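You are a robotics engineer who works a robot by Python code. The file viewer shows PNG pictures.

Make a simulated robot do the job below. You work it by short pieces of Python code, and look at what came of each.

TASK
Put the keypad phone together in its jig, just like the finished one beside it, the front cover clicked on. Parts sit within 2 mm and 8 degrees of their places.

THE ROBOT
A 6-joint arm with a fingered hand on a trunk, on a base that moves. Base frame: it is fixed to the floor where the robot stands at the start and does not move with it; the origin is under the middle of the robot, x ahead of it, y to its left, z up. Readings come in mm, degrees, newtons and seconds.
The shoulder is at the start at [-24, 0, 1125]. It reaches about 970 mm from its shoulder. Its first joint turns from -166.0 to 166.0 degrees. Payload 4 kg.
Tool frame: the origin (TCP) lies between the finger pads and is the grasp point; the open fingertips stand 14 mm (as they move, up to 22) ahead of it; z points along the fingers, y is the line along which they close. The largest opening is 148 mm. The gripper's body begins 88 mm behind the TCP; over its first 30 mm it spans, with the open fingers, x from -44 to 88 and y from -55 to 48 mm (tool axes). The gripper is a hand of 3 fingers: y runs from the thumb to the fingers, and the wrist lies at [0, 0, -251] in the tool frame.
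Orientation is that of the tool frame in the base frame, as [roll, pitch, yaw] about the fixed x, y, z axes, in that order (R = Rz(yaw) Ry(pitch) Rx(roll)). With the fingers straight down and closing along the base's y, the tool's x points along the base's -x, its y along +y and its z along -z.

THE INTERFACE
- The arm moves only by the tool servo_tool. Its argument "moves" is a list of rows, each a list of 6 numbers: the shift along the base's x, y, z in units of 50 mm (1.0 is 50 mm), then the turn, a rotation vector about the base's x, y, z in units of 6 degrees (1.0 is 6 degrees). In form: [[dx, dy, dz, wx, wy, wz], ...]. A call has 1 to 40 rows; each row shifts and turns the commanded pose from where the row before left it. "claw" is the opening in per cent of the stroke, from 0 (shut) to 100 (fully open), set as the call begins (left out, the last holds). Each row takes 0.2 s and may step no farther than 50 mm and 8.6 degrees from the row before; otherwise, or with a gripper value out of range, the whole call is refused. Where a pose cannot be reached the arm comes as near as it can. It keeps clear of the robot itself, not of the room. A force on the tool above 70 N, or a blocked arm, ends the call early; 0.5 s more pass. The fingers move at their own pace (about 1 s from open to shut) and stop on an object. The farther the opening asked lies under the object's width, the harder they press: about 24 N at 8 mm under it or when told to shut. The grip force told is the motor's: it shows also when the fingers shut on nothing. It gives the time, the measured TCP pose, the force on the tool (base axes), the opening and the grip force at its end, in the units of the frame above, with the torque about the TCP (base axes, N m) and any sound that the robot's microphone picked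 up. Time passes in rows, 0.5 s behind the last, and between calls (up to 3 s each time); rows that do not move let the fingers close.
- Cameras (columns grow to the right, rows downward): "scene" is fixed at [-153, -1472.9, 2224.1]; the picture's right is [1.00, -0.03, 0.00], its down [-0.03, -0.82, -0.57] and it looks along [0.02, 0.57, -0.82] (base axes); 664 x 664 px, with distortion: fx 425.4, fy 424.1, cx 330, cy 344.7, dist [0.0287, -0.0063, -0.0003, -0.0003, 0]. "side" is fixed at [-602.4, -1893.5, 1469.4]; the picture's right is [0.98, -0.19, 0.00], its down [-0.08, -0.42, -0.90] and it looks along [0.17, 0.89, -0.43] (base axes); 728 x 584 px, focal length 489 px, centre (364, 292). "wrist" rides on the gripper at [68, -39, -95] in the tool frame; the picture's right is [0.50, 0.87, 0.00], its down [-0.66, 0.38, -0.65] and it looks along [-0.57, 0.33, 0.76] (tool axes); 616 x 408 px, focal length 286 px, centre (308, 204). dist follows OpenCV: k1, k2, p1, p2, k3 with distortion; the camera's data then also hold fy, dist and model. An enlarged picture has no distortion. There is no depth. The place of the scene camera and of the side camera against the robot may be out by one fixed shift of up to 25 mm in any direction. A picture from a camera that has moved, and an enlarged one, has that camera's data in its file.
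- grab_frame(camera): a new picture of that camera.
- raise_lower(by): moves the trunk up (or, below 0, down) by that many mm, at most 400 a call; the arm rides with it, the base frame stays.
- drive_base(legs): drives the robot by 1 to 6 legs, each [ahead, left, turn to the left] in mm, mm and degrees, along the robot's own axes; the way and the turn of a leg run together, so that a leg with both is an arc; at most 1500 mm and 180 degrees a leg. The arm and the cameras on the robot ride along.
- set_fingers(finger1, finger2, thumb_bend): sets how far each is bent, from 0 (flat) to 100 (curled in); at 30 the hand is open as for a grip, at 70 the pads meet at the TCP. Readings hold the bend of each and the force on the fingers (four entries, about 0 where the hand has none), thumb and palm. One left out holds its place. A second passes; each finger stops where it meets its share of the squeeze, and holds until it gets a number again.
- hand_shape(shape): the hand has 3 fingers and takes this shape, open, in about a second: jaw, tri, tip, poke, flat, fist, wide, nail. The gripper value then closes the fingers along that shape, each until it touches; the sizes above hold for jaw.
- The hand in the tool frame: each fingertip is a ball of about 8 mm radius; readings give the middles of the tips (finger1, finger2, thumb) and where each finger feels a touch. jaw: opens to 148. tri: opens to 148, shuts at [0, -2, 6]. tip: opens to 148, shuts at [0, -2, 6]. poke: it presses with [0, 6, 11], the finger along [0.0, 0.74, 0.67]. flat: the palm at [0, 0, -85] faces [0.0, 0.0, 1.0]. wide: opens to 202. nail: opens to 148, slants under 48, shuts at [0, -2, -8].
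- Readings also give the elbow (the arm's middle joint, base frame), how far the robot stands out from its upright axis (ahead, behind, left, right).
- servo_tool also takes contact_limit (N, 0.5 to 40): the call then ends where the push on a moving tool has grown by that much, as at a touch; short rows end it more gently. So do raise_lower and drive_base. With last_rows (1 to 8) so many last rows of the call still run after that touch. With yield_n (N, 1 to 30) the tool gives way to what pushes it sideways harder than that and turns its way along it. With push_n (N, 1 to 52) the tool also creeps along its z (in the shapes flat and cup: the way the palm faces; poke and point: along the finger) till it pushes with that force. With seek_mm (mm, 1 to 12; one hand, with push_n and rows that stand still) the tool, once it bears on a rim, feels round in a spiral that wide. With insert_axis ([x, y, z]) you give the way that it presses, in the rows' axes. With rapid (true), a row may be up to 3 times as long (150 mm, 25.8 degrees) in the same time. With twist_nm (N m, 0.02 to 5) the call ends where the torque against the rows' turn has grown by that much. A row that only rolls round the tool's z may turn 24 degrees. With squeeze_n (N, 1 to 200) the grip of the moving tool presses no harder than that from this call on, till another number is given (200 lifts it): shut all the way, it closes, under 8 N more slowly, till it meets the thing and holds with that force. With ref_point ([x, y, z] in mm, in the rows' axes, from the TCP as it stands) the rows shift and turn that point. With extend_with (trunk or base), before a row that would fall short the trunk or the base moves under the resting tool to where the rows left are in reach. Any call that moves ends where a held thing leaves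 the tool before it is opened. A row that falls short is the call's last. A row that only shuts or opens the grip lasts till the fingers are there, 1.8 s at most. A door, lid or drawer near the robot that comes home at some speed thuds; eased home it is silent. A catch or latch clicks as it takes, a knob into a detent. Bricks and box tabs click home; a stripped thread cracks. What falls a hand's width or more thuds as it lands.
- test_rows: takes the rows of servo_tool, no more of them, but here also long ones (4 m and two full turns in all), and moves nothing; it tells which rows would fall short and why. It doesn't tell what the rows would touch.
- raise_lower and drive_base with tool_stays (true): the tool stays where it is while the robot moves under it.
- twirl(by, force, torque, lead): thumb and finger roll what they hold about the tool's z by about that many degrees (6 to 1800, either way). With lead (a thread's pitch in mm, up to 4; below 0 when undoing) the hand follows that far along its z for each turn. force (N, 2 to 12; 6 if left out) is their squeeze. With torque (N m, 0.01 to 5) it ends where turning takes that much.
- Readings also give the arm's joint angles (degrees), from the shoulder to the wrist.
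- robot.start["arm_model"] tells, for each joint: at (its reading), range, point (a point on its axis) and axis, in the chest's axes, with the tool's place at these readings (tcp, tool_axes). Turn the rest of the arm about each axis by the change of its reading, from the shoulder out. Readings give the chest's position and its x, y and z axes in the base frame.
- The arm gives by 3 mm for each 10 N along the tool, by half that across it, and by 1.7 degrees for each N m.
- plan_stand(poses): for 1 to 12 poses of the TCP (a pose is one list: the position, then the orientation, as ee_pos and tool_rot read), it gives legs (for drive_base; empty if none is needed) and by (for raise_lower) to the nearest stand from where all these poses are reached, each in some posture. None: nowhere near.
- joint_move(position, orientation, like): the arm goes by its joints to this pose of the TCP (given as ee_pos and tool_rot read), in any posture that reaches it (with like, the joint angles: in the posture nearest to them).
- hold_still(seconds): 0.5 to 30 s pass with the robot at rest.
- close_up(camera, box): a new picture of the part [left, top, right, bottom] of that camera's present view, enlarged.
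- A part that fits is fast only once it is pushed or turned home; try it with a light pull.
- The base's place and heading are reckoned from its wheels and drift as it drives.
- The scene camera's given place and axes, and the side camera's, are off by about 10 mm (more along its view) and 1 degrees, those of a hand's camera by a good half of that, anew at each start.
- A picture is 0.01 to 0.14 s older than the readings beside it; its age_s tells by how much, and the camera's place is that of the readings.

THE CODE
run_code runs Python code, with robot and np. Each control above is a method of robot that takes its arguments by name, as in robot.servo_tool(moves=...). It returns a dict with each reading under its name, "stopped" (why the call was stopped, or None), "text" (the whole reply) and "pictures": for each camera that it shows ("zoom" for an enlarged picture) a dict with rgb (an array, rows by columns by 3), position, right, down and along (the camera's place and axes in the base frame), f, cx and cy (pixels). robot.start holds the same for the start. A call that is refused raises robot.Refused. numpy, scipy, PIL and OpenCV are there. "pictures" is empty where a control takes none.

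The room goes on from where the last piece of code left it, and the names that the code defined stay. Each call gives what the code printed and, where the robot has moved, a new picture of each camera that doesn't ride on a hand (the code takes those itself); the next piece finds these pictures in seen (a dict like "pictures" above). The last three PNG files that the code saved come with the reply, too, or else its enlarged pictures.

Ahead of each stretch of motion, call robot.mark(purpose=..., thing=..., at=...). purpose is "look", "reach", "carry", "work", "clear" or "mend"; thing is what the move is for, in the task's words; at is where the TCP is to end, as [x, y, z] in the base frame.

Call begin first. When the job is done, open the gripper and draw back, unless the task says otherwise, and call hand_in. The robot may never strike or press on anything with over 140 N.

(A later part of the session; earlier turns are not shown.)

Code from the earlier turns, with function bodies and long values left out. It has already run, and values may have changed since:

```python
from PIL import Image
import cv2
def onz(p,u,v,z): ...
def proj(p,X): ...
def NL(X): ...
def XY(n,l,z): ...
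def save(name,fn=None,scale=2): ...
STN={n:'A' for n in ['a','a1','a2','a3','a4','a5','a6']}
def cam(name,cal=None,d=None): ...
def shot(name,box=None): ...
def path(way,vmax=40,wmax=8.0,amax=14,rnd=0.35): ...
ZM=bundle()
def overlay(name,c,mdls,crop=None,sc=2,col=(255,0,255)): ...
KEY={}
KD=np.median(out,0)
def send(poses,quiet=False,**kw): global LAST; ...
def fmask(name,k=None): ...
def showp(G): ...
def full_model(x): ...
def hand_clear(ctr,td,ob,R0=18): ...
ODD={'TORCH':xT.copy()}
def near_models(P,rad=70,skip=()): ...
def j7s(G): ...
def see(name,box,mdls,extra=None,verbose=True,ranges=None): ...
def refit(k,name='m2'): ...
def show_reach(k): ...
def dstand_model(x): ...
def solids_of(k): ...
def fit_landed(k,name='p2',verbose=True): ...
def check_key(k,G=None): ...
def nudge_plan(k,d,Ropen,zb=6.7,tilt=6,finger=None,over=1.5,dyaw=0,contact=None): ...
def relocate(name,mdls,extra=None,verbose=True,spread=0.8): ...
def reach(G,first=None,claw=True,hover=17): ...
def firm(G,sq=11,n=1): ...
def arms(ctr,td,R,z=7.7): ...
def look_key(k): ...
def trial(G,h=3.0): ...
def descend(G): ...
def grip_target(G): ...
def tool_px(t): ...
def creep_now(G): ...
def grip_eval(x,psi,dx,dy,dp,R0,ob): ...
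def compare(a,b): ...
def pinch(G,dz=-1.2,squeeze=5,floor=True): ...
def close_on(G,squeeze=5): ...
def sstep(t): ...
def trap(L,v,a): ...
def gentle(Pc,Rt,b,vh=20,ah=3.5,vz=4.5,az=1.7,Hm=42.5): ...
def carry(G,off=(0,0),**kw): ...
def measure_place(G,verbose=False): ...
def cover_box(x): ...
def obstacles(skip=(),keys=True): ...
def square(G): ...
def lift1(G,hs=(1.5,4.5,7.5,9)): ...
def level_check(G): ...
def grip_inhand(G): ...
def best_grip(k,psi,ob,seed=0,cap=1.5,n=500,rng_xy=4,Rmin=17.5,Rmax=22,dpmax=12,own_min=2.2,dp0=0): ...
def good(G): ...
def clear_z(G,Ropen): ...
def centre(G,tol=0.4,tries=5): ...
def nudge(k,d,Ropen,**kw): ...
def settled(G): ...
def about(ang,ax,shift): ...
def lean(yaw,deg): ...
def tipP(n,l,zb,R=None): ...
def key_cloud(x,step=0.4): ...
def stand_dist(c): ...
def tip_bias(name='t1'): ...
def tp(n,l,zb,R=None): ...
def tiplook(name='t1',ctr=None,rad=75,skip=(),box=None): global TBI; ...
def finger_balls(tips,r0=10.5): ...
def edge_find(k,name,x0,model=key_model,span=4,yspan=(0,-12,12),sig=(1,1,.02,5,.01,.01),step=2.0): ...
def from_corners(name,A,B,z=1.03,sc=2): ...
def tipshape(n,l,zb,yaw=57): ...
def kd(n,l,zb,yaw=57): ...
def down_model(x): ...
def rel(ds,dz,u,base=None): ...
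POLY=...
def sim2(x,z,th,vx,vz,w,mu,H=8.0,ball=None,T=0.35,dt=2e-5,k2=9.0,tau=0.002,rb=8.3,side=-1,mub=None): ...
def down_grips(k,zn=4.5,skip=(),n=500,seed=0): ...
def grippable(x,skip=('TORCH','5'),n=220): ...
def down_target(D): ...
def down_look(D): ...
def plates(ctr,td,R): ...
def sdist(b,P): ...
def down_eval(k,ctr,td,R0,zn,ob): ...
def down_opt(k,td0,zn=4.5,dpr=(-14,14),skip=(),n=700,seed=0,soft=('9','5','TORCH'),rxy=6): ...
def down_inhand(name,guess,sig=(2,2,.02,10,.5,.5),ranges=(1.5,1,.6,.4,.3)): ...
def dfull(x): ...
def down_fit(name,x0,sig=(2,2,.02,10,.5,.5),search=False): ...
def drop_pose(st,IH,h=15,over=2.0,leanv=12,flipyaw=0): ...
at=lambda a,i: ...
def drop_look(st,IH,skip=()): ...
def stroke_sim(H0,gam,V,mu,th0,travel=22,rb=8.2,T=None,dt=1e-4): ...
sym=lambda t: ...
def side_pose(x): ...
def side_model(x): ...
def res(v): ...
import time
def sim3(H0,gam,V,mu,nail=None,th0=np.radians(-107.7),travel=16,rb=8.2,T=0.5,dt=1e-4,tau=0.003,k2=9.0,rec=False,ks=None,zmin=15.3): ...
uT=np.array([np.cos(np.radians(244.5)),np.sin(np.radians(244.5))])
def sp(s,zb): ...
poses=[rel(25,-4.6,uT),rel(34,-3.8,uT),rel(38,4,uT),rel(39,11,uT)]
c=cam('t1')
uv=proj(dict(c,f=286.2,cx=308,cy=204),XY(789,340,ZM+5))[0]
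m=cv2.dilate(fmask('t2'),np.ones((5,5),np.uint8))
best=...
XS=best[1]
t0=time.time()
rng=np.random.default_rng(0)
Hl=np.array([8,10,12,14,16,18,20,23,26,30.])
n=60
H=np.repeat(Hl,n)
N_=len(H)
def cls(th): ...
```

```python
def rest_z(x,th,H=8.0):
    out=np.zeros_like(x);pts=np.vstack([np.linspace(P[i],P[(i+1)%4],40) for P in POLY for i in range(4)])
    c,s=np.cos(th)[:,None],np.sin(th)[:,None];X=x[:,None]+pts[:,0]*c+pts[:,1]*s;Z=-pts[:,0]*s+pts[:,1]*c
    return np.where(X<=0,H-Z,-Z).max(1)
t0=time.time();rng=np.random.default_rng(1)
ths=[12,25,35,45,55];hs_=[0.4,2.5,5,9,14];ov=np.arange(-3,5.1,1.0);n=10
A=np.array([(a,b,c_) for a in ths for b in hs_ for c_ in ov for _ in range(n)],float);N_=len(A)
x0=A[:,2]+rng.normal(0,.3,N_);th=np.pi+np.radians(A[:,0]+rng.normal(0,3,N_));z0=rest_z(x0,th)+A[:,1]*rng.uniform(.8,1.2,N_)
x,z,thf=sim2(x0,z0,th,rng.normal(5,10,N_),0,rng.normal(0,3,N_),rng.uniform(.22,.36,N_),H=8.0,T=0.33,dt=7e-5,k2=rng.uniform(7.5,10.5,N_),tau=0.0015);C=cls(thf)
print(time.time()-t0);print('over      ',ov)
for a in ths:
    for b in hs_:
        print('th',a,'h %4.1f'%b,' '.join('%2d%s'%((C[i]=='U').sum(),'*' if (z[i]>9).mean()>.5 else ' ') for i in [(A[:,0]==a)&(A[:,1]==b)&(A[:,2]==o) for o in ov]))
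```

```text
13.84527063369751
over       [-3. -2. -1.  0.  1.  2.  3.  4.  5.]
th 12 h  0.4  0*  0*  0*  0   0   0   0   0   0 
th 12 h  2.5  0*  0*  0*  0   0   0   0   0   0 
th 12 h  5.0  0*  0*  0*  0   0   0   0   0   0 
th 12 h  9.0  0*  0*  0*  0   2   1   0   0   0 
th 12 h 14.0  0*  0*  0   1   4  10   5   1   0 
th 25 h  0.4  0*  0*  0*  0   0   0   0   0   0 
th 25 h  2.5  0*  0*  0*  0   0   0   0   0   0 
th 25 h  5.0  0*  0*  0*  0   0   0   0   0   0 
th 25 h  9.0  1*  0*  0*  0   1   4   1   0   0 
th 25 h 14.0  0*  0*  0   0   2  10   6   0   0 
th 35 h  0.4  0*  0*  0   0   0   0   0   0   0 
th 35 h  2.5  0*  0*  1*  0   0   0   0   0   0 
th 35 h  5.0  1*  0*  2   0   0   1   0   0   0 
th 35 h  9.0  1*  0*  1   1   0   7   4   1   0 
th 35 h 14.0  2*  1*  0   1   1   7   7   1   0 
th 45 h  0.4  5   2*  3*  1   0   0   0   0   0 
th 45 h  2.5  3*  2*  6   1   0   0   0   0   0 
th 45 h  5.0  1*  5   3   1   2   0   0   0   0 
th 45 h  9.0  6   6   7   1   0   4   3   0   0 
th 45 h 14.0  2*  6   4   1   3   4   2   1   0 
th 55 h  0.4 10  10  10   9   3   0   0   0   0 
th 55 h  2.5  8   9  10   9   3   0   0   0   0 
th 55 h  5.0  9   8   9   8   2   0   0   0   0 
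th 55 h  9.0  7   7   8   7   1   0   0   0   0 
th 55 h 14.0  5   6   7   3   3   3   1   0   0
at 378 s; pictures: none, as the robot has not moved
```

```python
STN['f1']='t1'
shot('f2',[122,135,222,201]);STN['f2']='t1';save('f2','o1')
shot('f3',[190,145,290,211]);STN['f3']='t1';save('f3','o2')
c=cam('f1')
def at(u,v,z,c=c): return (NL(onz(c,u/2,v/2,ZM+z))-[0,0,ZM]).round(1)
for nm,(u,v) in dict(plateBL=(103,95),plateBR=(713,150),plateTL=(95,110),plateTR=(718,168),blkBL=(237,213),blkBR=(597,238),blkTL=(218,303),blkTR=(600,322),bedBL=(122,290),bedBR=(695,322),bedTL=(92,385),bedTR=(702,405),postR=(699,474),postL=(93,458),padTL=(220,348),padTR=(591,366),screw=(424,192)).items():
    print(nm,[at(u,v,z)[:2].tolist() for z in (0,2,3,4,18,20,22,25)])
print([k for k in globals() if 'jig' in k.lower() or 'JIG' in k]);print({k:b for k,b in obstacles().items() if k[:2]!='st'})
```

```text
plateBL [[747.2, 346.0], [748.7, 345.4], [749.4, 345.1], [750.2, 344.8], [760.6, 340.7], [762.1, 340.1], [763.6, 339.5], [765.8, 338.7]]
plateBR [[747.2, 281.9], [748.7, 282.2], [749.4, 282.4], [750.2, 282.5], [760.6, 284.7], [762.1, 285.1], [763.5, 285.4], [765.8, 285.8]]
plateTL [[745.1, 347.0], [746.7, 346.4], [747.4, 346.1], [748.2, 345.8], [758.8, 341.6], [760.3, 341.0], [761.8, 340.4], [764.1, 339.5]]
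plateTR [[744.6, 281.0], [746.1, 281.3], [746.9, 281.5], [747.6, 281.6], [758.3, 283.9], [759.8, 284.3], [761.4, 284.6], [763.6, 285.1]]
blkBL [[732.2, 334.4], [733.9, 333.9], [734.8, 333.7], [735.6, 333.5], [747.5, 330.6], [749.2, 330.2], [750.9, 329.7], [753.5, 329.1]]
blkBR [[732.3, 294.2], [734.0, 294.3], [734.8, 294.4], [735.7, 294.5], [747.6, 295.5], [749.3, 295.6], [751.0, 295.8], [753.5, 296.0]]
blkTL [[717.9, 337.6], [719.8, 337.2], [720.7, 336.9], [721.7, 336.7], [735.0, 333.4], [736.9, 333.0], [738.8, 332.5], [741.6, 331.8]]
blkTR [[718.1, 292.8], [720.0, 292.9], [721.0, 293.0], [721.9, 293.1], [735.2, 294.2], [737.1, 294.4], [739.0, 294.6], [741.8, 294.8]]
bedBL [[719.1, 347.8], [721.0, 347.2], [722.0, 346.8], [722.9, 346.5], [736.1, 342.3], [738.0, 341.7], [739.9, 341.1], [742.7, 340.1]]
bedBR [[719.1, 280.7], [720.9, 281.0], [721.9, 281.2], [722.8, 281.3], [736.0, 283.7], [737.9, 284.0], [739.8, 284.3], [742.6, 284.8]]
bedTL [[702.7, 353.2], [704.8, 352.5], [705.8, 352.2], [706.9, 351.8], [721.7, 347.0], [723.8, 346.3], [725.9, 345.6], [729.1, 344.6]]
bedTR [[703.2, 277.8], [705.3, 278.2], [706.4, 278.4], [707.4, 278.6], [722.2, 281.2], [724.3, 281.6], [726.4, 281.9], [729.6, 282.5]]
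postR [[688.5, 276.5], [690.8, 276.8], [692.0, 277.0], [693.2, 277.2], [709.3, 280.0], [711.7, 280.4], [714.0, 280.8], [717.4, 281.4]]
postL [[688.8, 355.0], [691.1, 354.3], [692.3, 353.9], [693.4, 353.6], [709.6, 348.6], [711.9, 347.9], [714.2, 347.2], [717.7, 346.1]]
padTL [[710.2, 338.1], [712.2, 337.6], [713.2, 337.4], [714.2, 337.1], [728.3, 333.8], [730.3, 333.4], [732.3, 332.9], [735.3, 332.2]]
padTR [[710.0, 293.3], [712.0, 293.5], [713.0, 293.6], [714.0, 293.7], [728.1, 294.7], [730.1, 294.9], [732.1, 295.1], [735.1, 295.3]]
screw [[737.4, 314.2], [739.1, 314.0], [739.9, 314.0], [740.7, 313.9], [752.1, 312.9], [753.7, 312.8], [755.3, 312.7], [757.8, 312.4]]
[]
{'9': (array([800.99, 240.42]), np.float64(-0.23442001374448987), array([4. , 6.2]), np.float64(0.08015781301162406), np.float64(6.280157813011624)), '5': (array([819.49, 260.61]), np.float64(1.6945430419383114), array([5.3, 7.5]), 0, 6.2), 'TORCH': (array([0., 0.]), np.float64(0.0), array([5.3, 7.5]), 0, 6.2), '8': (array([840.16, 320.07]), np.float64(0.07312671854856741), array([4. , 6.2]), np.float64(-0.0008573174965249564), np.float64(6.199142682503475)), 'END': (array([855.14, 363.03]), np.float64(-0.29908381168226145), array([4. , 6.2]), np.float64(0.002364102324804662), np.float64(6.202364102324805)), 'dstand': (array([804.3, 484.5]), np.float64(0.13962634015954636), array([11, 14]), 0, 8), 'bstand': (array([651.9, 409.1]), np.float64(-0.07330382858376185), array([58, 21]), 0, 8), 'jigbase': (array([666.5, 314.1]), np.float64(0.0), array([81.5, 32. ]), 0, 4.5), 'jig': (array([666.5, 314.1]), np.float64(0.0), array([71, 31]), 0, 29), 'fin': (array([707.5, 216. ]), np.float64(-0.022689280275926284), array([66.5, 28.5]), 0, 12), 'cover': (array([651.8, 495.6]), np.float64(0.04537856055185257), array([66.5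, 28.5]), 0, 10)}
at 378 s; pictures: o1.png, o2.png
```

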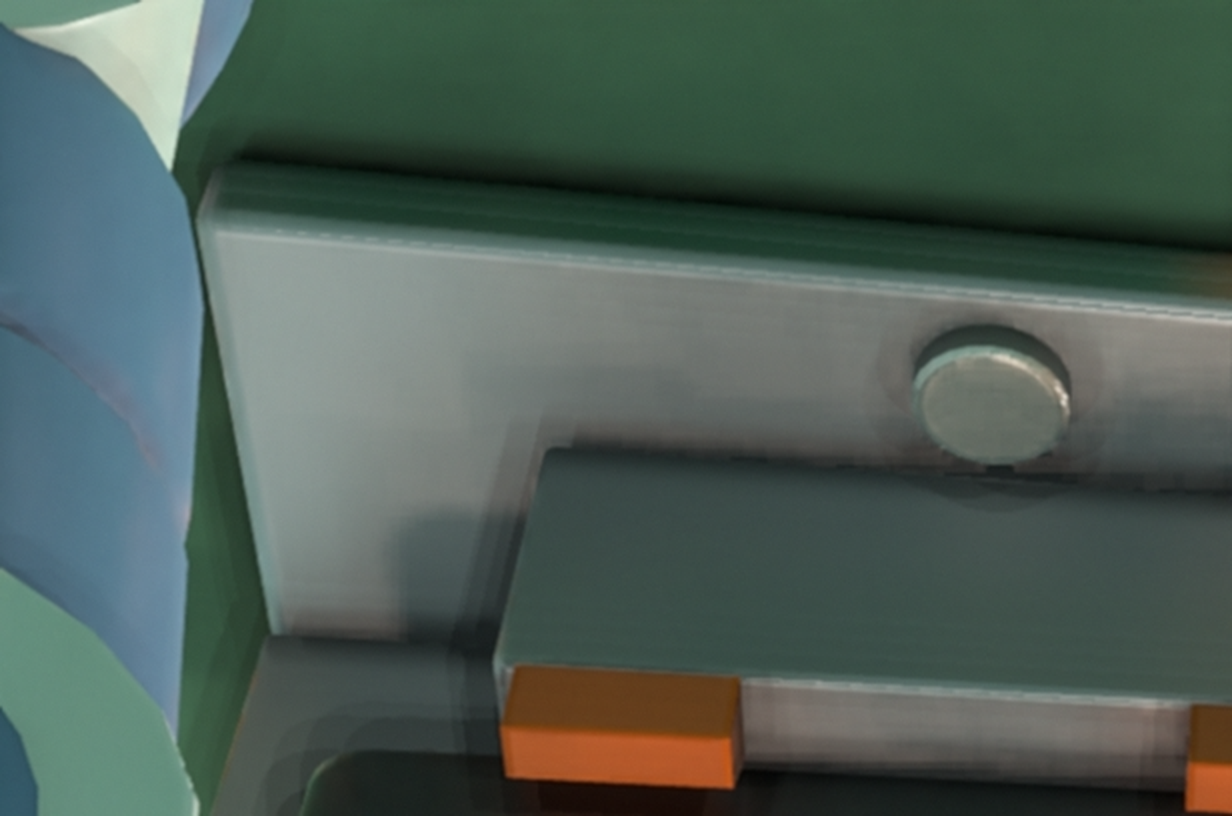

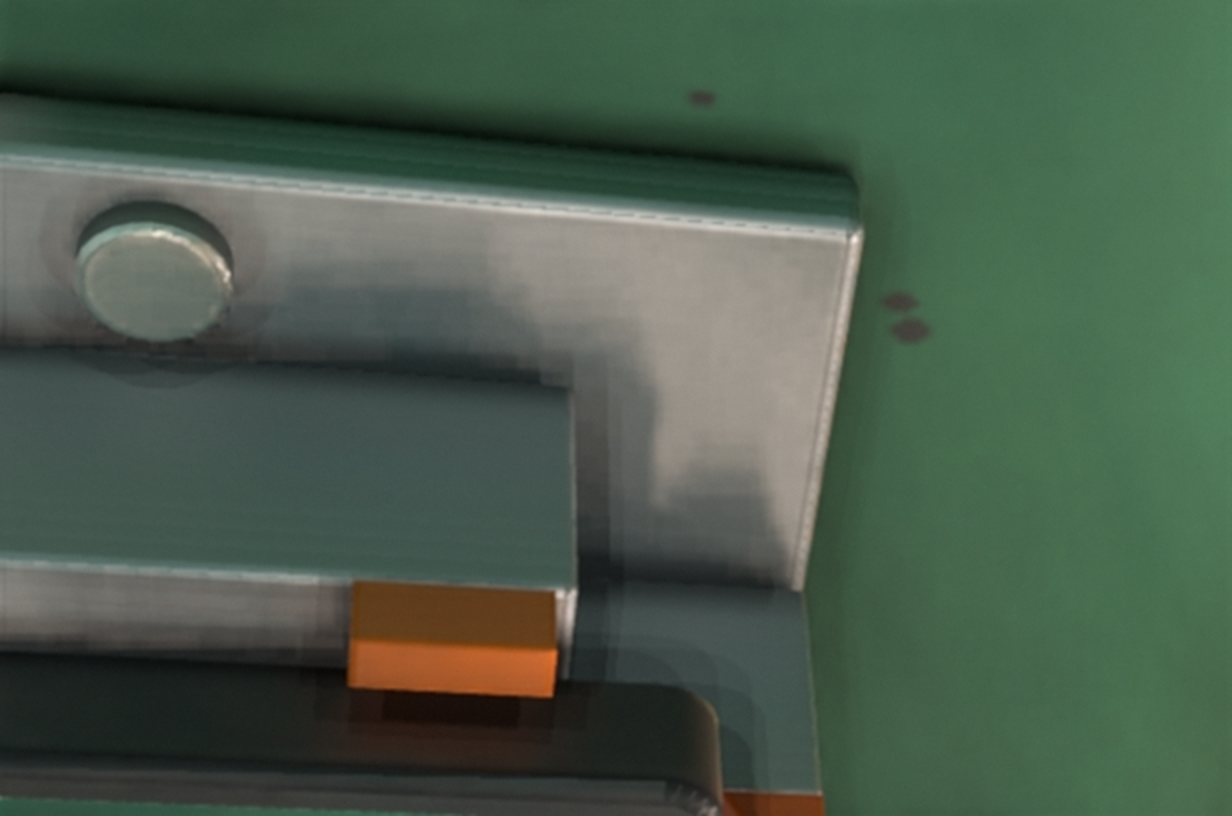

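```python
def sim4(x,z,th,vx,vz,w,mu,blocks,ball=None,T=0.4,dt=6e-5,k2=9.0,tau=0.0015,rb=8.2):
    x,z,th,vx,vz,w,mu,k2=[np.array(a,float).copy() for a in np.broadcast_arrays(x,z,th,vx,vz,w,mu,k2)];V=np.vstack(POLY);kk=1/tau**2;bb=1/tau
    PE=[]
    for Pq in POLY:
        E_=np.roll(Pq,-1,0)-Pq;L=np.linalg.norm(E_,axis=1);PE.append((Pq,E_,L,np.c_[E_[:,1],-E_[:,0]]/L[:,None]))
    for it in range(int(T/dt)):
        c,sn=np.cos(th),np.sin(th);F=[x*0,x*0-9810,x*0]
        def hit(rx,rz,nx,nz,d,ux=0,uz=0):
            if not (d>0).any(): return
            qx=vx+w*rz-ux;qz=vz-w*rx-uz;vn=qx*nx+qz*nz;vt=qx*nz-qz*nx;me=1/(1+(rx*nz-rz*nx)**2/k2)
            N=np.where(d>0,np.maximum(me*(kk*d-2*bb*vn),0),0);mt=1/(1+(rx*nx+rz*nz)**2/k2);Ft=np.clip(-vt*mt*0.3/dt,-mu*N,mu*N)
            gx=N*nx+Ft*nz;gz=N*nz-Ft*nx;F[0]=F[0]+gx;F[1]=F[1]+gz;F[2]=F[2]+rz*gx-rx*gz
        if ball is not None: bx,bz,bu,bw=ball(it*dt)
        for a,b in V[[0,1,2,3,6,7]]:
            rx=a*c+b*sn;rz=-a*sn+b*c;X=x+rx;Z=z+rz;hit(rx,rz,0,1,-Z)
            for xe,H,sd in blocks:
                d1=H-Z;d2=sd*(X-xe);top=d1<d2;hit(rx,rz,np.where(top,0,-sd),np.where(top,1,0),np.minimum(d1,d2))
            if ball is not None: dx=X-bx;dz=Z-bz;D=np.hypot(dx,dz);hit(rx,rz,dx/D,dz/D,rb-D,bu,bw)
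        def poly_pt(px,pz,r,u=0,v=0):
            lx=(px-x)*c-(pz-z)*sn;lz=(px-x)*sn+(pz-z)*c
            for Pq,E_,L,Nn in PE:
                D=(lx[...,None]-Pq[:,0])*Nn[:,0]+(lz[...,None]-Pq[:,1])*Nn[:,1];j=D.argmax(-1);d=D.max(-1);n=Nn[j]
                t_=((lx-Pq[j,0])*E_[j,0]+(lz-Pq[j,1])*E_[j,1])/L[j]**2;nx=-(n[...,0]*c+n[...,1]*sn);nz=-(-n[...,0]*sn+n[...,1]*c)
                hit(px-x+nx*r,pz-z+nz*r,nx,nz,np.where((t_>0)&(t_<1),r-d,-1),u,v)
        for xe,H,sd in blocks: poly_pt(xe,H,0)
        if ball is not None: poly_pt(bx,bz,rb,bu,bw)
        vx=vx+F[0]*dt;vz=vz+F[1]*dt;w=w+F[2]/k2*dt;x=x+vx*dt;z=z+vz*dt;th=th+w*dt
    return x,z,np.degrees(th)
t0=time.time();rng=np.random.default_rng(2);n=14
ov=[0.5,1,1.5,2,2.5,3];hs_=[0.2,1.5,3]
A=np.array([(b,c_) for b in hs_ for c_ in ov for _ in range(n)],float);N_=len(A)
for nm,H,bl in (('pad',24,[(0,24,-1),(12.2,4,-1)]),('post',25,[(0,25,-1)])):
    x0=A[:,1]+rng.normal(0,.2,N_)
    x,z,thf=sim4(x0,H+3.41+A[:,0]*rng.uniform(.7,1.3,N_),np.pi,rng.normal(5,10,N_),0,rng.normal(0,2,N_),rng.uniform(.22,.36,N_),bl,T=0.45,k2=rng.uniform(7.5,10.5,N_));C=cls(thf)
    print(nm,time.time()-t0)
    for b in hs_:
        for o in ov:
            i=(A[:,0]==b)&(A[:,1]==o);print('  h',b,'over',o,{c_:int((C[i]==c_).sum()) for c_ in 'USDL' if (C[i]==c_).any()},'x',np.percentile(x[i],[10,50,90]).round(0),'z',np.percentile(z[i],[10,50,90]).round(0),'th',np.percentile(thf[i]-180,[10,50,90]).round(0))
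```

```text
pad 6.639012575149536
  h 0.2 over 0.5 {'U': 2, 'D': 12} x [23. 29. 30.] z [3. 3. 3.] th [234. 360. 360.]
  h 0.2 over 1 {'U': 5, 'D': 9} x [23. 28. 29.] z [3. 3. 3.] th [180. 360. 360.]
  h 0.2 over 1.5 {'U': 1, 'D': 13} x [27. 29. 30.] z [3. 3. 3.] th [360. 360. 360.]
  h 0.2 over 2 {'U': 1, 'D': 13} x [27. 27. 29.] z [3. 3. 3.] th [360. 360. 360.]
  h 0.2 over 2.5 {'U': 1, 'D': 13} x [27. 28. 29.] z [3. 3. 3.] th [360. 360. 360.]
  h 0.2 over 3 {'D': 14} x [27. 27. 28.] z [3. 3. 3.] th [360. 360. 360.]
  h 1.5 over 0.5 {'U': 5, 'D': 9} x [19. 28. 29.] z [3. 3. 4.] th [180. 360. 360.]
  h 1.5 over 1 {'U': 2, 'D': 12} x [24. 28. 29.] z [3. 3. 3.] th [234. 360. 360.]
  h 1.5 over 1.5 {'U': 4, 'D': 10} x [20. 28. 30.] z [3. 3. 3.] th [180. 360. 360.]
  h 1.5 over 2 {'U': 2, 'D': 12} x [16. 28. 29.] z [3. 3. 4.] th [249. 360. 360.]
  h 1.5 over 2.5 {'U': 1, 'D': 12, 'L': 1} x [20. 28. 28.] z [3. 3. 4.] th [253. 360. 360.]
  h 1.5 over 3 {'U': 8, 'S': 1, 'D': 5} x [ 8. 20. 28.] z [3. 3. 5.] th [180. 203. 360.]
  h 3 over 0.5 {'U': 5, 'D': 7, 'L': 2} x [17. 26. 29.] z [3. 3. 4.] th [180. 284. 360.]
  h 3 over 1 {'U': 5, 'D': 9} x [20. 28. 30.] z [3. 3. 3.] th [180. 360. 360.]
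  h 3 over 1.5 {'U': 7, 'D': 7} x [ 8. 24. 29.] z [3. 3. 6.] th [182. 281. 360.]
  h 3 over 2 {'U': 8, 'S': 1, 'D': 5} x [ 8. 20. 29.] z [3. 4. 7.] th [180. 202. 360.]
  h 3 over 2.5 {'U': 11, 'D': 3} x [ 8.  8. 28.] z [3. 5. 5.] th [202. 202. 360.]
  h 3 over 3 {'U': 9, 'D': 5} x [ 7.  8. 28.] z [3. 5. 7.] th [180. 202. 360.]
post 10.104265928268433
  h 0.2 over 0.5 {'U': 14} x [ 9. 10. 13.] z [3. 3. 3.] th [180. 180. 180.]
  h 0.2 over 1 {'U': 14} x [ 9. 11. 12.] z [3. 3. 3.] th [180. 180. 180.]
  h 0.2 over 1.5 {'U': 14} x [10. 10. 12.] z [3. 3. 3.] th [180. 180. 180.]
  h 0.2 over 2 {'U': 14} x [10. 12. 13.] z [3. 3. 3.] th [180. 180. 180.]
  h 0.2 over 2.5 {'U': 14} x [11. 14. 15.] z [3. 3. 3.] th [180. 180. 180.]
  h 0.2 over 3 {'U': 14} x [ 9. 12. 16.] z [3. 3. 3.] th [180. 180. 180.]
  h 1.5 over 0.5 {'U': 13, 'D': 1} x [ 9. 10. 12.] z [3. 3. 3.] th [180. 180. 180.]
  h 1.5 over 1 {'U': 14} x [ 9. 10. 11.] z [3. 3. 3.] th [180. 180. 180.]
  h 1.5 over 1.5 {'U': 14} x [ 9. 10. 11.] z [3. 3. 3.] th [180. 180. 180.]
  h 1.5 over 2 {'U': 14} x [ 8. 10. 12.] z [3. 3. 3.] th [180. 180. 180.]
  h 1.5 over 2.5 {'U': 14} x [ 8.  8. 11.] z [3. 3. 3.] th [180. 180. 180.]
  h 1.5 over 3 {'U': 14} x [ 7.  8. 12.] z [3. 3. 3.] th [180. 180. 180.]
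  h 3 over 0.5 {'U': 14} x [ 9. 10. 11.] z [3. 3. 3.] th [180. 180. 180.]
  h 3 over 1 {'U': 14} x [ 9. 10. 11.] z [3. 3. 3.] th [180. 180. 180.]
  h 3 over 1.5 {'U': 14} x [ 9. 10. 11.] z [3. 3. 3.] th [180. 180. 180.]
  h 3 over 2 {'U': 14} x [ 8.  9. 11.] z [3. 3. 3.] th [180. 180. 180.]
  h 3 over 2.5 {'U': 14} x [ 8.  8. 10.] z [3. 3. 3.] th [180. 180. 180.]
  h 3 over 3 {'U': 14} x [7. 8. 9.] z [3. 3. 3.] th [180. 180. 180.]
at 378 s; pictures: none, as the robot has not moved
```

```python
t0=time.time()
Hs=np.arange(16.2,18.7,0.4);Vs=np.array([60,110,170.]);mus=np.array([.2,.26,.33])
H,V,M=np.meshgrid(Hs,Vs,mus,indexing='ij')
for nl_,tau in ((None,0.0012),((-5.2,8.2),0.0012),((-4.0,8.2),0.0012),(None,0.003)):
    x,z,th=sim3(H,0*H,V,M,nail=nl_,tau=tau,T=0.5,th0=np.radians(107.7),travel=12,dt=8e-5);print('nail',nl_,'tau',tau,time.time()-t0)
    for i,h in enumerate(Hs): print('%.1f'%(h-8.2),' | '.join(' '.join('%4d/%2d'%(round(th[i,j,k]),round(x[i,j,k])) for k in range(3)) for j in range(3)))
u=np.array([np.cos(np.radians(55.2)),np.sin(np.radians(55.2))])
for s_ in (9,12,16,20):
    q=XS[:2]+u*s_;ODD['TORCH']=np.array([*q,ZM+6.2,55.2,0,180]);KEY['TORCH']=np.array([*q,ZM,55.2,0,0]);print(s_,q)
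    for td in (55.2,115.2): D=down_opt('TORCH',td,n=300)
```

```text
nail None tau 0.0012 5.3182454109191895
8.0  180/ 7  180/ 7  180/ 7 |  180/ 7  180/ 7  180/ 7 |  180/ 9  180/ 8  180/ 7
8.4  180/ 7  180/ 7  180/ 7 |  180/ 7  180/ 7  180/ 7 |  180/ 9  180/ 8  180/ 7
8.8  180/ 7  180/ 7  180/ 7 |  180/ 8  180/ 7  180/ 7 |  180/ 9  180/ 8  180/ 7
9.2  108/17  180/ 7  180/ 7 |  180/ 8  180/ 8  180/ 7 |  180/ 9  180/ 8  180/ 7
9.6  108/16  180/ 7  180/ 7 |  180/ 9  180/ 8  180/ 7 |  180/10  180/ 8  180/ 8
10.0  108/15  180/ 8  180/ 7 |  108/17  180/ 8  180/ 7 |  180/11  180/ 9  180/ 7
10.4  108/ 0  108/ 0  108/ 0 |  108/ 0  108/ 0  108/ 0 |  108/ 0  108/ 0  108/ 0
nail (-5.2, 8.2) tau 0.0012 13.574220657348633
8.0  108/19  180/ 7  180/ 7 |  180/ 8  180/ 7  180/ 7 |  180/ 9  180/ 8  180/ 7
8.4  180/ 7  180/ 7  180/ 7 |  180/ 8  180/ 7  180/ 7 |  180/ 9  180/ 8  180/ 7
8.8  180/ 7  180/ 7  180/ 7 |  180/ 7  180/ 7  180/ 7 |  180/ 8  180/ 8  180/ 7
9.2  180/ 7  180/ 7  180/ 7 |  180/ 7  180/ 7  180/ 7 |  180/ 8  180/ 8  180/ 7
9.6  180/ 7  180/ 7  180/ 7 |  180/ 7  180/ 7  180/ 7 |  180/ 8  180/ 7  180/ 7
10.0  180/ 7  180/ 7  180/ 7 |  180/ 7  180/ 7  180/ 7 |  180/ 8  180/ 7  180/ 7
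10.4  108/ 0  108/ 0  108/ 0 |  108/ 0  108/ 0  108/ 0 |  108/ 0  108/ 0  108/ 0
nail (-4.0, 8.2) tau 0.0012 20.591058254241943
8.0  180/ 7  180/ 7  180/ 7 |  180/ 8  180/ 7  180/ 7 |  180/ 9  180/ 8  180/ 7
8.4  180/ 7  180/ 7  180/ 7 |  180/ 7  180/ 7  180/ 7 |  180/ 9  180/ 8  180/ 7
8.8  180/ 7  180/ 7  180/ 7 |  180/ 7  180/ 7  180/ 7 |  180/ 8  180/ 8  180/ 7
9.2  180/ 7  180/ 7  180/ 7 |  180/ 7  180/ 7  180/ 7 |  180/ 8  180/ 8  180/ 7
9.6  180/ 7  180/ 7  180/ 7 |  180/ 7  180/ 7  180/ 7 |  180/ 8  180/ 7  180/ 7
10.0  180/ 7  180/ 7  180/ 7 |  180/ 7  180/ 7  180/ 7 |  180/ 8  180/ 7  180/ 7
10.4  108/ 0  108/ 0  108/ 0 |  108/ 0  108/ 0  108/ 0 |  108/ 0  108/ 0  108/ 0
nail None tau 0.003 25.233439445495605
8.0  180/ 7  180/ 7  180/ 7 |  180/ 7  180/ 7  180/ 7 |  180/ 8  180/ 7  180/ 7
8.4  180/ 7  180/ 7  180/ 7 |  180/ 7  180/ 7  180/ 7 |  180/ 8  180/ 7  180/ 7
8.8  180/ 7  180/ 7  180/ 7 |  180/ 7  180/ 7  180/ 7 |  180/ 8  180/ 8  180/ 7
9.2  180/ 7  180/ 7  180/ 7 |  180/ 8  180/ 7  180/ 7 |  180/ 9  180/ 8  180/ 7
9.6  180/ 7  180/ 7  180/ 7 |  180/ 8  180/ 7  180/ 7 |  180/ 9  180/ 8  180/ 7
10.0  180/10  180/ 7  180/ 7 |  180/ 8  180/ 7  180/ 7 |  108/ 1  180/ 7  180/ 7
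10.4  108/ 0  108/ 0  108/ 0 |  108/ 0  108/ 0  108/ 0 |  108/ 0  108/ 0  108/ 0
9 [791.99 344.89]
TORCH td 55.2 [ 1.5  1.4 -0.  24.1] own 9.8 {'st(0, 2)': 1.51} ctr [792.2 344.4] J7 141
TORCH td 119.9 [-6.   1.4  4.7 23.8] own 5.0 {'st(0, 1)': -1.22, 'st(0, 2)': -1.21} ctr [787.3 348.2] J7 76
12 [793.7  347.35]
TORCH td 55.2 [ 0.  0.  0. 18.] own 5.1 {} ctr [792.4 345.5] J7 141
TORCH td 115.2 [ 0.  0.  0. 18.] own 5.1 {'st(0, 1)': -2.6, 'st(0, 2)': -2.55} ctr [795.  349.2] J7 81
16 [795.98 350.63]
TORCH td 55.2 [ 0.  0.  0. 18.] own 5.1 {} ctr [794.7 348.7] J7 141
TORCH td 101.2 [  3.9   5.4 -14.   22.2] own 1.6 {'st(0, 1)': 0.83, 'st(0, 2)': 0.84} ctr [801.1 357.9] J7 95
20 [798.26 353.92]
TORCH td 55.2 [ 0.  0.  0. 18.] own 5.1 {} ctr [797. 352.] J7 142
TORCH td 101.2 [  2.2   2.3 -14.   20.9] own 3.6 {'st(0, 1)': 1.5, 'st(0, 2)': 1.55} ctr [801.8 358.1] J7 96
at 378 s; pictures: none, as the robot has not moved
```

```python
O,R=side_pose(XS);E=NL(O+R@[-KD[0],0,0.3]);print('top edge',E-[0,0,ZM])
uT=np.array([np.cos(np.radians(56)),np.sin(np.radians(56))]);Rw=lean(-59,12)
robot.mark(purpose='mend',thing='key TORCH: lay it flat for a grip',at=sp(-12,9.3)[0].tolist())
poses=path([sp(-14,18),sp(-12,9.3)],vmax=10,amax=6,wmax=4);print(len(poses))
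send(poses)
tiplook('t1',skip=('TORCH',),box=[40,20,340,219])
```

```text
top edge [788.4  339.73  10.25]
5
t 379.4 stop None NL [746.9  257.78  41.27] F [0.0, -0.4, -0.3] gap 147.2 gf 0.0 ff [0.1, 0.0, 0.0] tips [[70.8, 40.3, 6.1], [-70.4, 41.7, 6.4], [0.2, -81.7, 5.5]] touch None
loc t1 n 69 inl 0.12 d [ 1.42  0.17 -1.37 -0.01  0.04 -0.05] | true-cmd [0.11 0.06 0.43]
tip [781.88 330.31   9.24] bias [-0.16  0.37  0.17]
at 379 s; pictures: scene, side, o1.png
```

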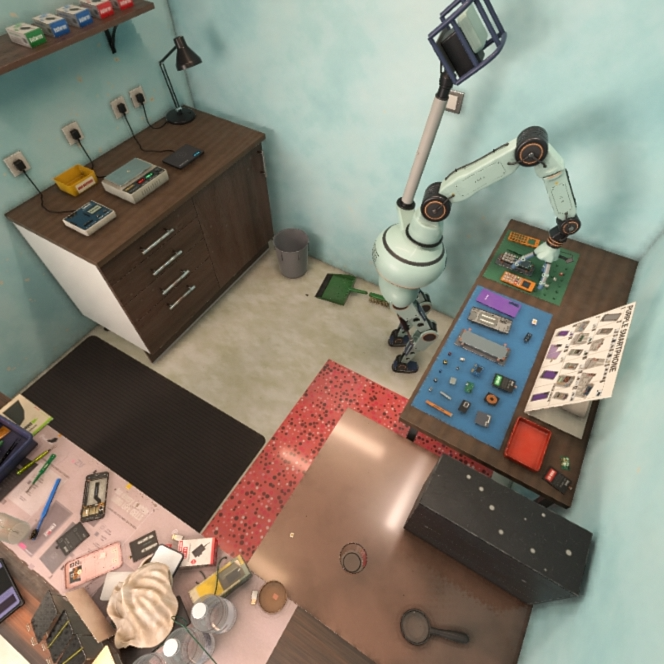

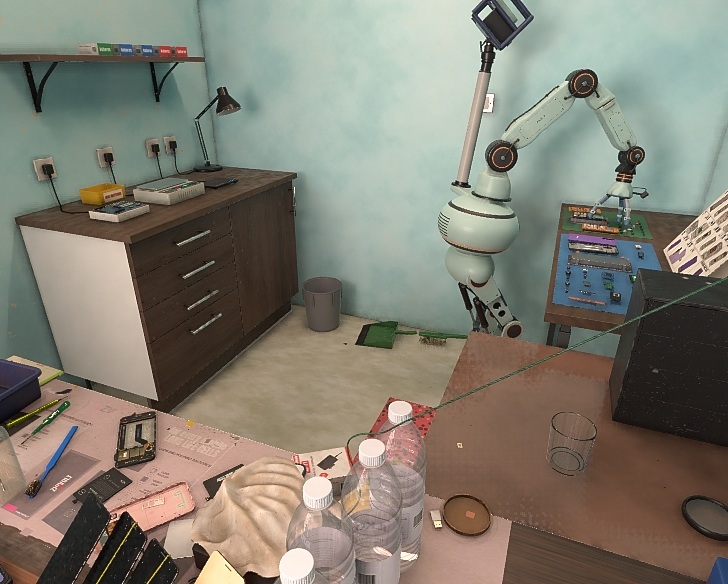

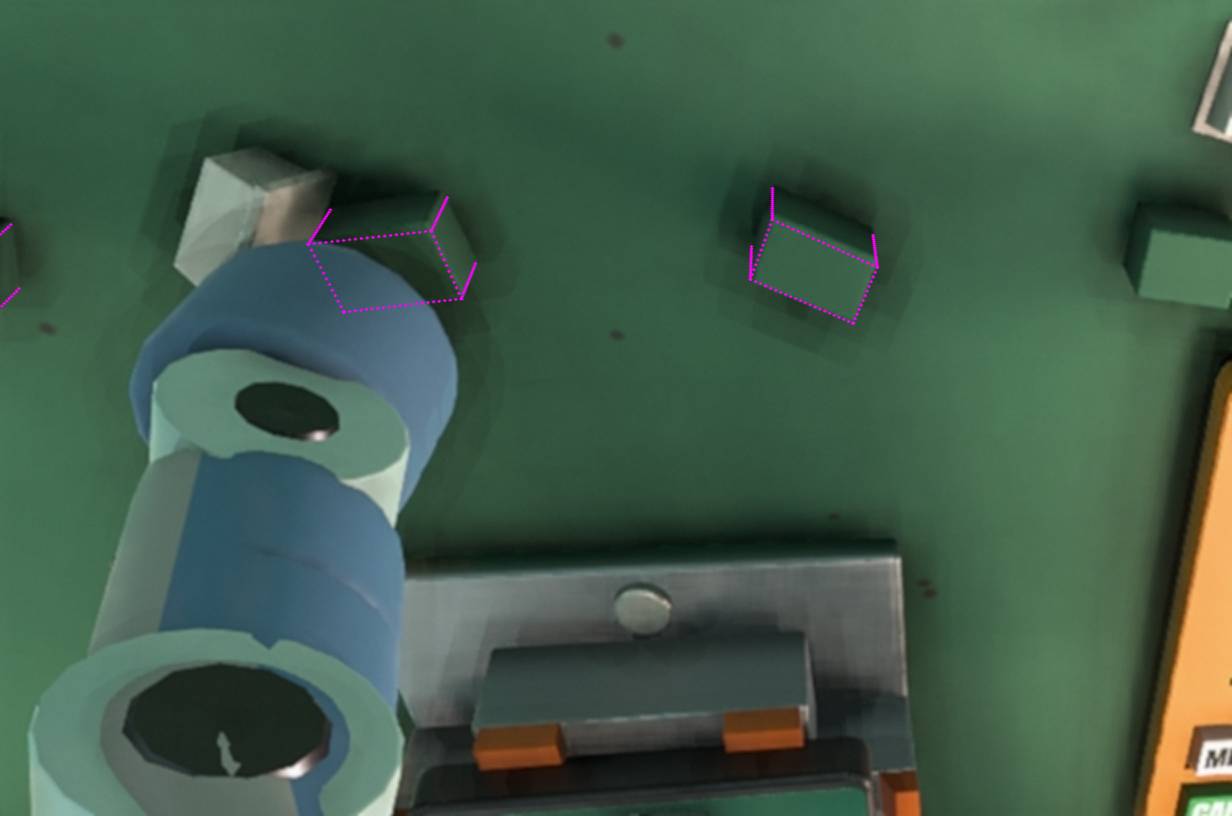

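```python
robot.mark(purpose='mend',thing='key TORCH: lay it flat for a grip',at=rel(32,15,uT)[0].tolist())
send([rel(17,-0.5,uT),rel(25,1,uT),rel(30,9,uT),rel(33,16,uT)])
tiplook('t1',skip=('TORCH',),box=[40,20,340,219])
```

```text
t 380.5 stop None NL [764.49 286.14  56.77] F [-0.1, 0.7, 0.1] gap 147.2 gf 0.1 ff [0.1, 0.0, 0.0] tips [[70.8, 40.3, 6.1], [-70.4, 41.7, 6.4], [0.2, -81.7, 5.5]] touch None
loc t1 n 130 inl 0.1 d [ 0.57  0.78  0.5   0.02 -0.05 -0.11] | true-cmd [-0.26  0.01  1.32]
tip [800.09 357.44  26.24] bias [-0.49  0.31  1.17]
at 381 s; pictures: scene, side, o1.png
```

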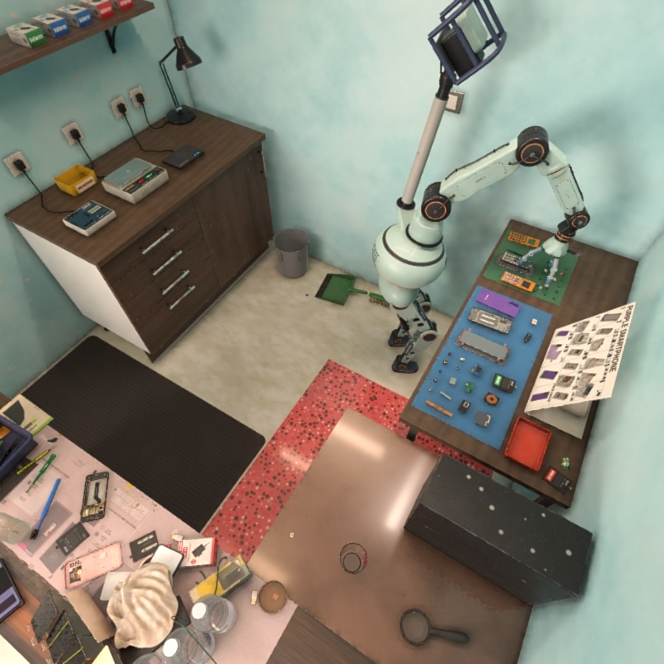

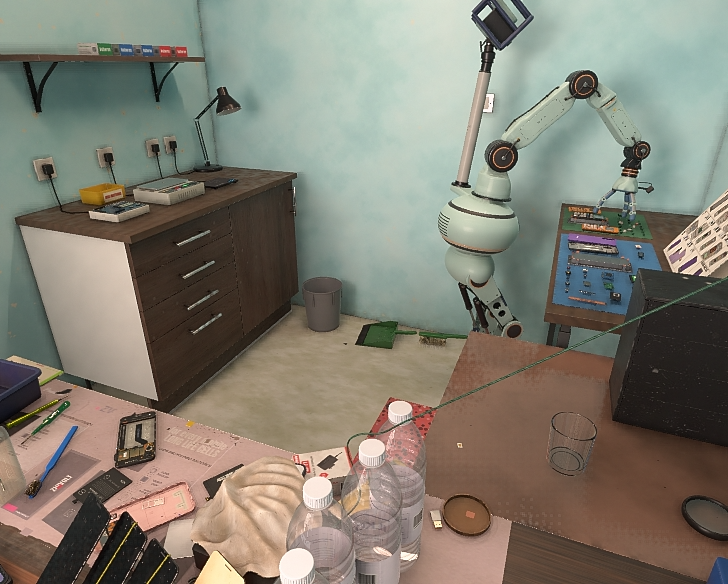

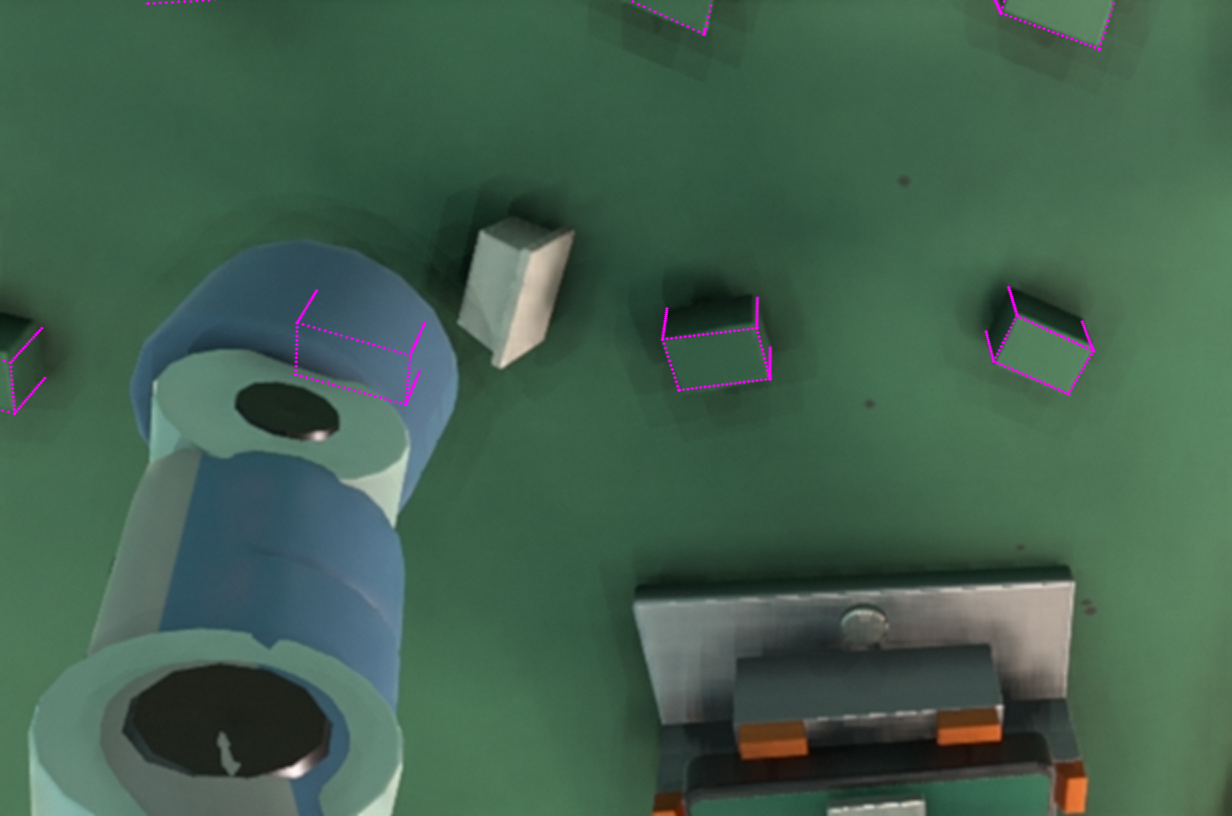

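```python
def side_look(g,name='t2',st='t1',span=(-2,0,2),ys=(-12,0,12)):
    c=cam(st);uv=proj(dict(c,f=286.2,cx=308,cy=204),XY(g[0],g[1],ZM+5))[0]
    shot(name,[uv[0]-52,uv[1]-34.5,uv[0]+52,uv[1]+34.5]);STN[name]=st
    m=cv2.dilate(fmask(name),np.ones((5,5),np.uint8));best=None
    for dn in span:
      for dl in span:
        for dy in ys:
            x,info=fit_edges_m(side_model,np.r_[g[0]+dn,g[1]+dl,g[2]+dy,18,0,1],[2,2,10,1.5,.02,1e-4],[(name,cam(name),m)],ranges=(1.2,.8,.5,.3),step=.6)
            s_=info['inl']*info['n']
            if best is None or s_>best[0]: best=(s_,x,info)
    print('side',best[1].round(2),best[2]['inl'],best[2]['n'])
    Image.fromarray(overlay(name,cam(name),[side_model(best[1])],sc=1.5)).save('o2.png');return best[1]
c=cam('t1');print(NL(onz(c,573/2,232/2,ZM+.3)),NL(onz(c,500/2,366/2,ZM+10.2)))
XS=side_look([795,350,64])
```

```text
[798.61 343.03 851.63] [787.35 352.41 861.53]
side [792.92 347.06  66.67  21.04   0.     1.  ] 0.79 153
at 381 s; pictures: o2.png
```

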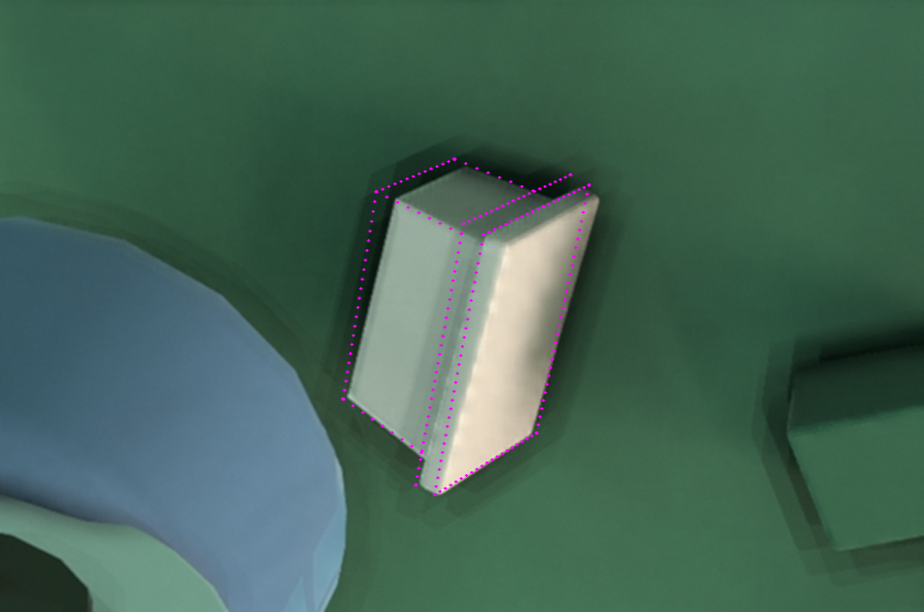

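```python
XS=side_look([792.5,346.7,61],span=(-.6,0,.6),ys=(-3,0,3))
t0=time.time()
Hs=np.array([15.2,16.2,17.2,17.8]);Vs=np.array([80,130,180,240.]);mus=np.array([.05,.1,.15,.2])
H,V,M=np.meshgrid(Hs,Vs,mus,indexing='ij')
for nl_,tau in ((None,0.0012),((-5.2,8.2),0.0012)):
    x,z,th=sim3(H,0*H,V,M,nail=nl_,tau=tau,T=0.6,th0=np.radians(107.7),travel=10,dt=8e-5);print('nail',nl_,'tau',tau,time.time()-t0)
    for i,h in enumerate(Hs): print('%.1f'%(h-8.2),' | '.join(' '.join('%4d/%2d'%(round(th[i,j,k]),round(x[i,j,k])) for k in range(4)) for j in range(4)))
rng=np.random.default_rng(2);n=12;ov=[0.7,1.5,2.3];ms=[.08,.14,.2]
A=np.array([(b,c_) for b in ms for c_ in ov for _ in range(n)],float);N_=len(A)
x,z,thf=sim4(A[:,1]+rng.normal(0,.2,N_),25+3.41+rng.uniform(.2,2,N_),np.pi,rng.normal(5,10,N_),0,rng.normal(0,2,N_),A[:,0],[(0,25,-1)],T=0.55,k2=rng.uniform(7.5,10.5,N_));C=cls(thf)
for b in ms:
    for o in ov:
        i=(A[:,0]==b)&(A[:,1]==o);print('post mu',b,'over',o,{c_:int((C[i]==c_).sum()) for c_ in 'USDL' if (C[i]==c_).any()},'x',np.percentile(x[i],[10,50,90]).round(0))
```

```text
side [792.6 347.   63.   18.7  -0.    1. ] 1.0 180
nail None tau 0.0012 5.768906354904175
7.0  108/25  108/19  180/ 7  180/ 7 |  180/17  180/ 9  180/ 8  180/ 7 |  180/18  180/11  180/ 9  180/ 8 |  180/27  180/15  180/12  180/10
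8.0  108/23  108/19  180/ 7  180/ 7 |  180/29  180/ 9  180/ 8  180/ 8 |  180/22  180/13  180/10  180/ 9 |  180/32  180/17  180/12  180/10
9.0  108/22  108/18  108/17  180/ 7 |  108/34  180/16  180/10  180/ 8 |  180/40  180/17  180/11  180/ 9 |  180/58  180/23  180/14  180/11
9.6  108/22  108/17  108/16  108/15 |  108/37  108/19  108/21  180/ 9 |  108/70  108/36  180/16  180/10 |  108/119  108/58  180/18  180/13
nail (-5.2, 8.2) tau 0.0012 15.255633354187012
7.0  108/23  108/20  108/19  108/18 |  108/34  108/25  108/22  180/11 |  108/54  180/21  180/14  180/11 |  180/63  180/33  180/23  180/18
8.0  108/23  108/20  108/18  180/ 8 |  108/36  180/13  180/10  180/ 8 |  180/26  180/15  180/11  180/ 9 |  180/44  180/23  180/15  180/12
9.0  108/25  108/19  180/ 8  180/ 7 |  180/17  180/10  180/ 8  180/ 8 |  180/19  180/12  180/10  180/ 9 |  180/30  180/17  180/12  180/10
9.6  108/18  108/20  180/ 7  180/ 7 |  180/14  180/ 9  180/ 8  180/ 7 |  180/16  180/11  180/ 9  180/ 8 |  180/24  180/15  180/11  180/10
post mu 0.08 over 0.7 {'U': 11, 'S': 1} x [13. 23. 25.]
post mu 0.08 over 1.5 {'U': 12} x [ 8. 11. 22.]
post mu 0.08 over 2.3 {'U': 12} x [ 7.  9. 11.]
post mu 0.14 over 0.7 {'U': 12} x [15. 19. 21.]
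post mu 0.14 over 1.5 {'U': 12} x [ 9. 11. 15.]
post mu 0.14 over 2.3 {'U': 12} x [ 7.  7. 10.]
post mu 0.2 over 0.7 {'U': 12} x [11. 12. 15.]
post mu 0.2 over 1.5 {'U': 12} x [ 9. 11. 13.]
post mu 0.2 over 2.3 {'U': 12} x [ 7.  9. 10.]
at 381 s; pictures: o2.png
```

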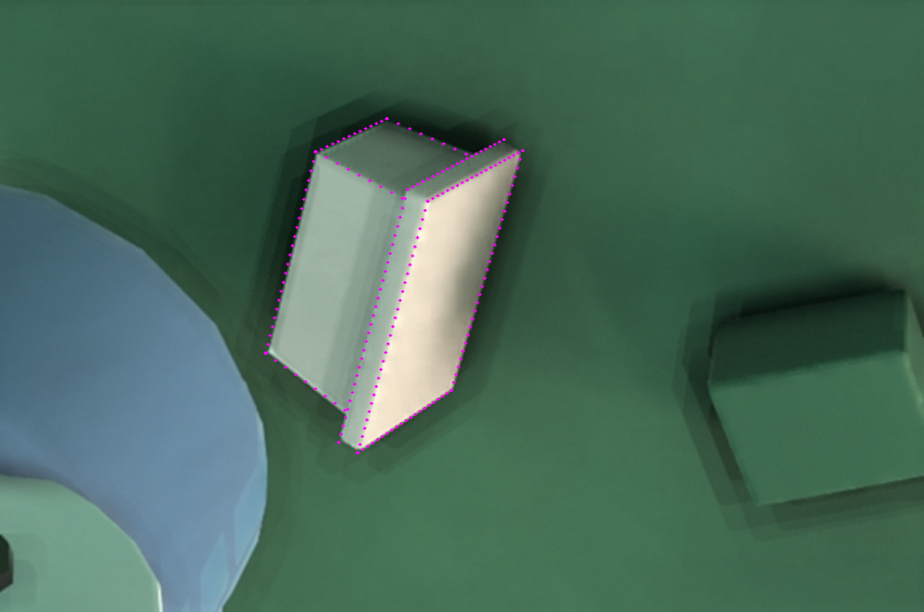

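```python
t0=time.time()
errs=np.array([-1.0,-0.4,0.2,0.8]);ez=np.array([-1,0,1.]);ms=np.array([.1,.2,.35])
Ex,Ez,M=np.meshgrid(errs,ez,ms,indexing='ij')
def mkball(way,ts):
    way=np.array(way,float)
    def ball(t):
        i=min(np.searchsorted(ts,t,side='right')-1,len(ts)-2);f=min((t-ts[i])/(ts[i+1]-ts[i]),1);p=way[i]+(way[i+1]-way[i])*f;v=(way[i+1]-way[i])/(ts[i+1]-ts[i])*(f<1)
        return p[0]+Ex,p[1]+Ez,v[0]+0*Ex,v[1]+0*Ex
    return ball
arc=lambda a,r=14.0:(-r*np.sin(np.radians(a)),4+r*np.cos(np.radians(a)))
way=[(-18,9.5),arc(67),arc(55),arc(43),arc(33),(-8,21),(-8,26)];ts=np.array([0,.2,.3,.4,.5,.6,.7])
for T in (0.5,0.95):
    x,z,th=sim4(-4.4+0*Ex,4.5,np.radians(-107.7),0,0,0,M,[(0,4,1)],ball=mkball(way,ts),T=T,dt=1e-4,tau=0.002);print('T',T,time.time()-t0)
    for i,e in enumerate(errs): print('%.1f'%e,' | '.join(' '.join('%4d/%3d'%(round(th[i,j,k]),round(x[i,j,k])) for k in range(3)) for j in range(3)))
CN=np.array([747.7,346.3]);U2=lambda a:np.array([np.cos(np.radians(a)),np.sin(np.radians(a))])
for hd in (30,38,46,54):
    print(hd,[(d,grippable([*(CN+U2(hd)*d),ZM,hd,0,0],n=150)[0]) for d in (5.6,8)])
```

```text
T 0.5 2.775110960006714
-1.0  -37/ -1  -36/ -1  -35/  0 |  -26/ -5  -41/ -2  -46/ -2 |  -57/ -2  -57/ -2  -57/ -2
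-0.4  -27/ -2  -31/ -2  -32/ -1 |  -35/ -3  -33/ -2  -28/ -1 |  -20/ -6  -50/ -2  -50/ -2
0.2  -33/  0  -31/  0  -29/  1 |  -30/ -1  -30/  0  -22/  1 |    0/ -7  -28/ -4  -44/ -2
0.8  -31/  0  -30/  1   -7/  3 |  -22/ -4  -22/ -3  -37/ -1 |  -21/ -6  -28/ -2  -13/  1
T 0.95 9.284947872161865
-1.0    0/-13    0/ -7 -180/-15 |    0/ -7    0/ -6  -40/ -3 |    0/-12  -49/ -2  -51/ -2
-0.4  -22/ -4  -22/ -3  -29/ -2 |    0/ -9    0/ -6  -40/ -3 |    0/-12    0/ -6  -43/ -2
0.2  -22/ -3  -22/ -4  -11/  0 |    0/-14    0/ -6    0/  2 |    0/ -7    0/ -6  -38/ -3
0.8  -22/ -3  -22/ -4   -7/  3 |  -22/ -3  -22/ -3  -32/ -1 |    0/ -7    0/ -7    0/  2
30 [(5.6, np.float64(-1.9)), (8, np.float64(-0.4))]
38 [(5.6, np.float64(1.3)), (8, np.float64(1.2))]
46 [(5.6, np.float64(1.2)), (8, np.float64(1.2))]
54 [(5.6, np.float64(1.5)), (8, np.float64(1.5))]
at 381 s; pictures: none, as the robot has not moved
```

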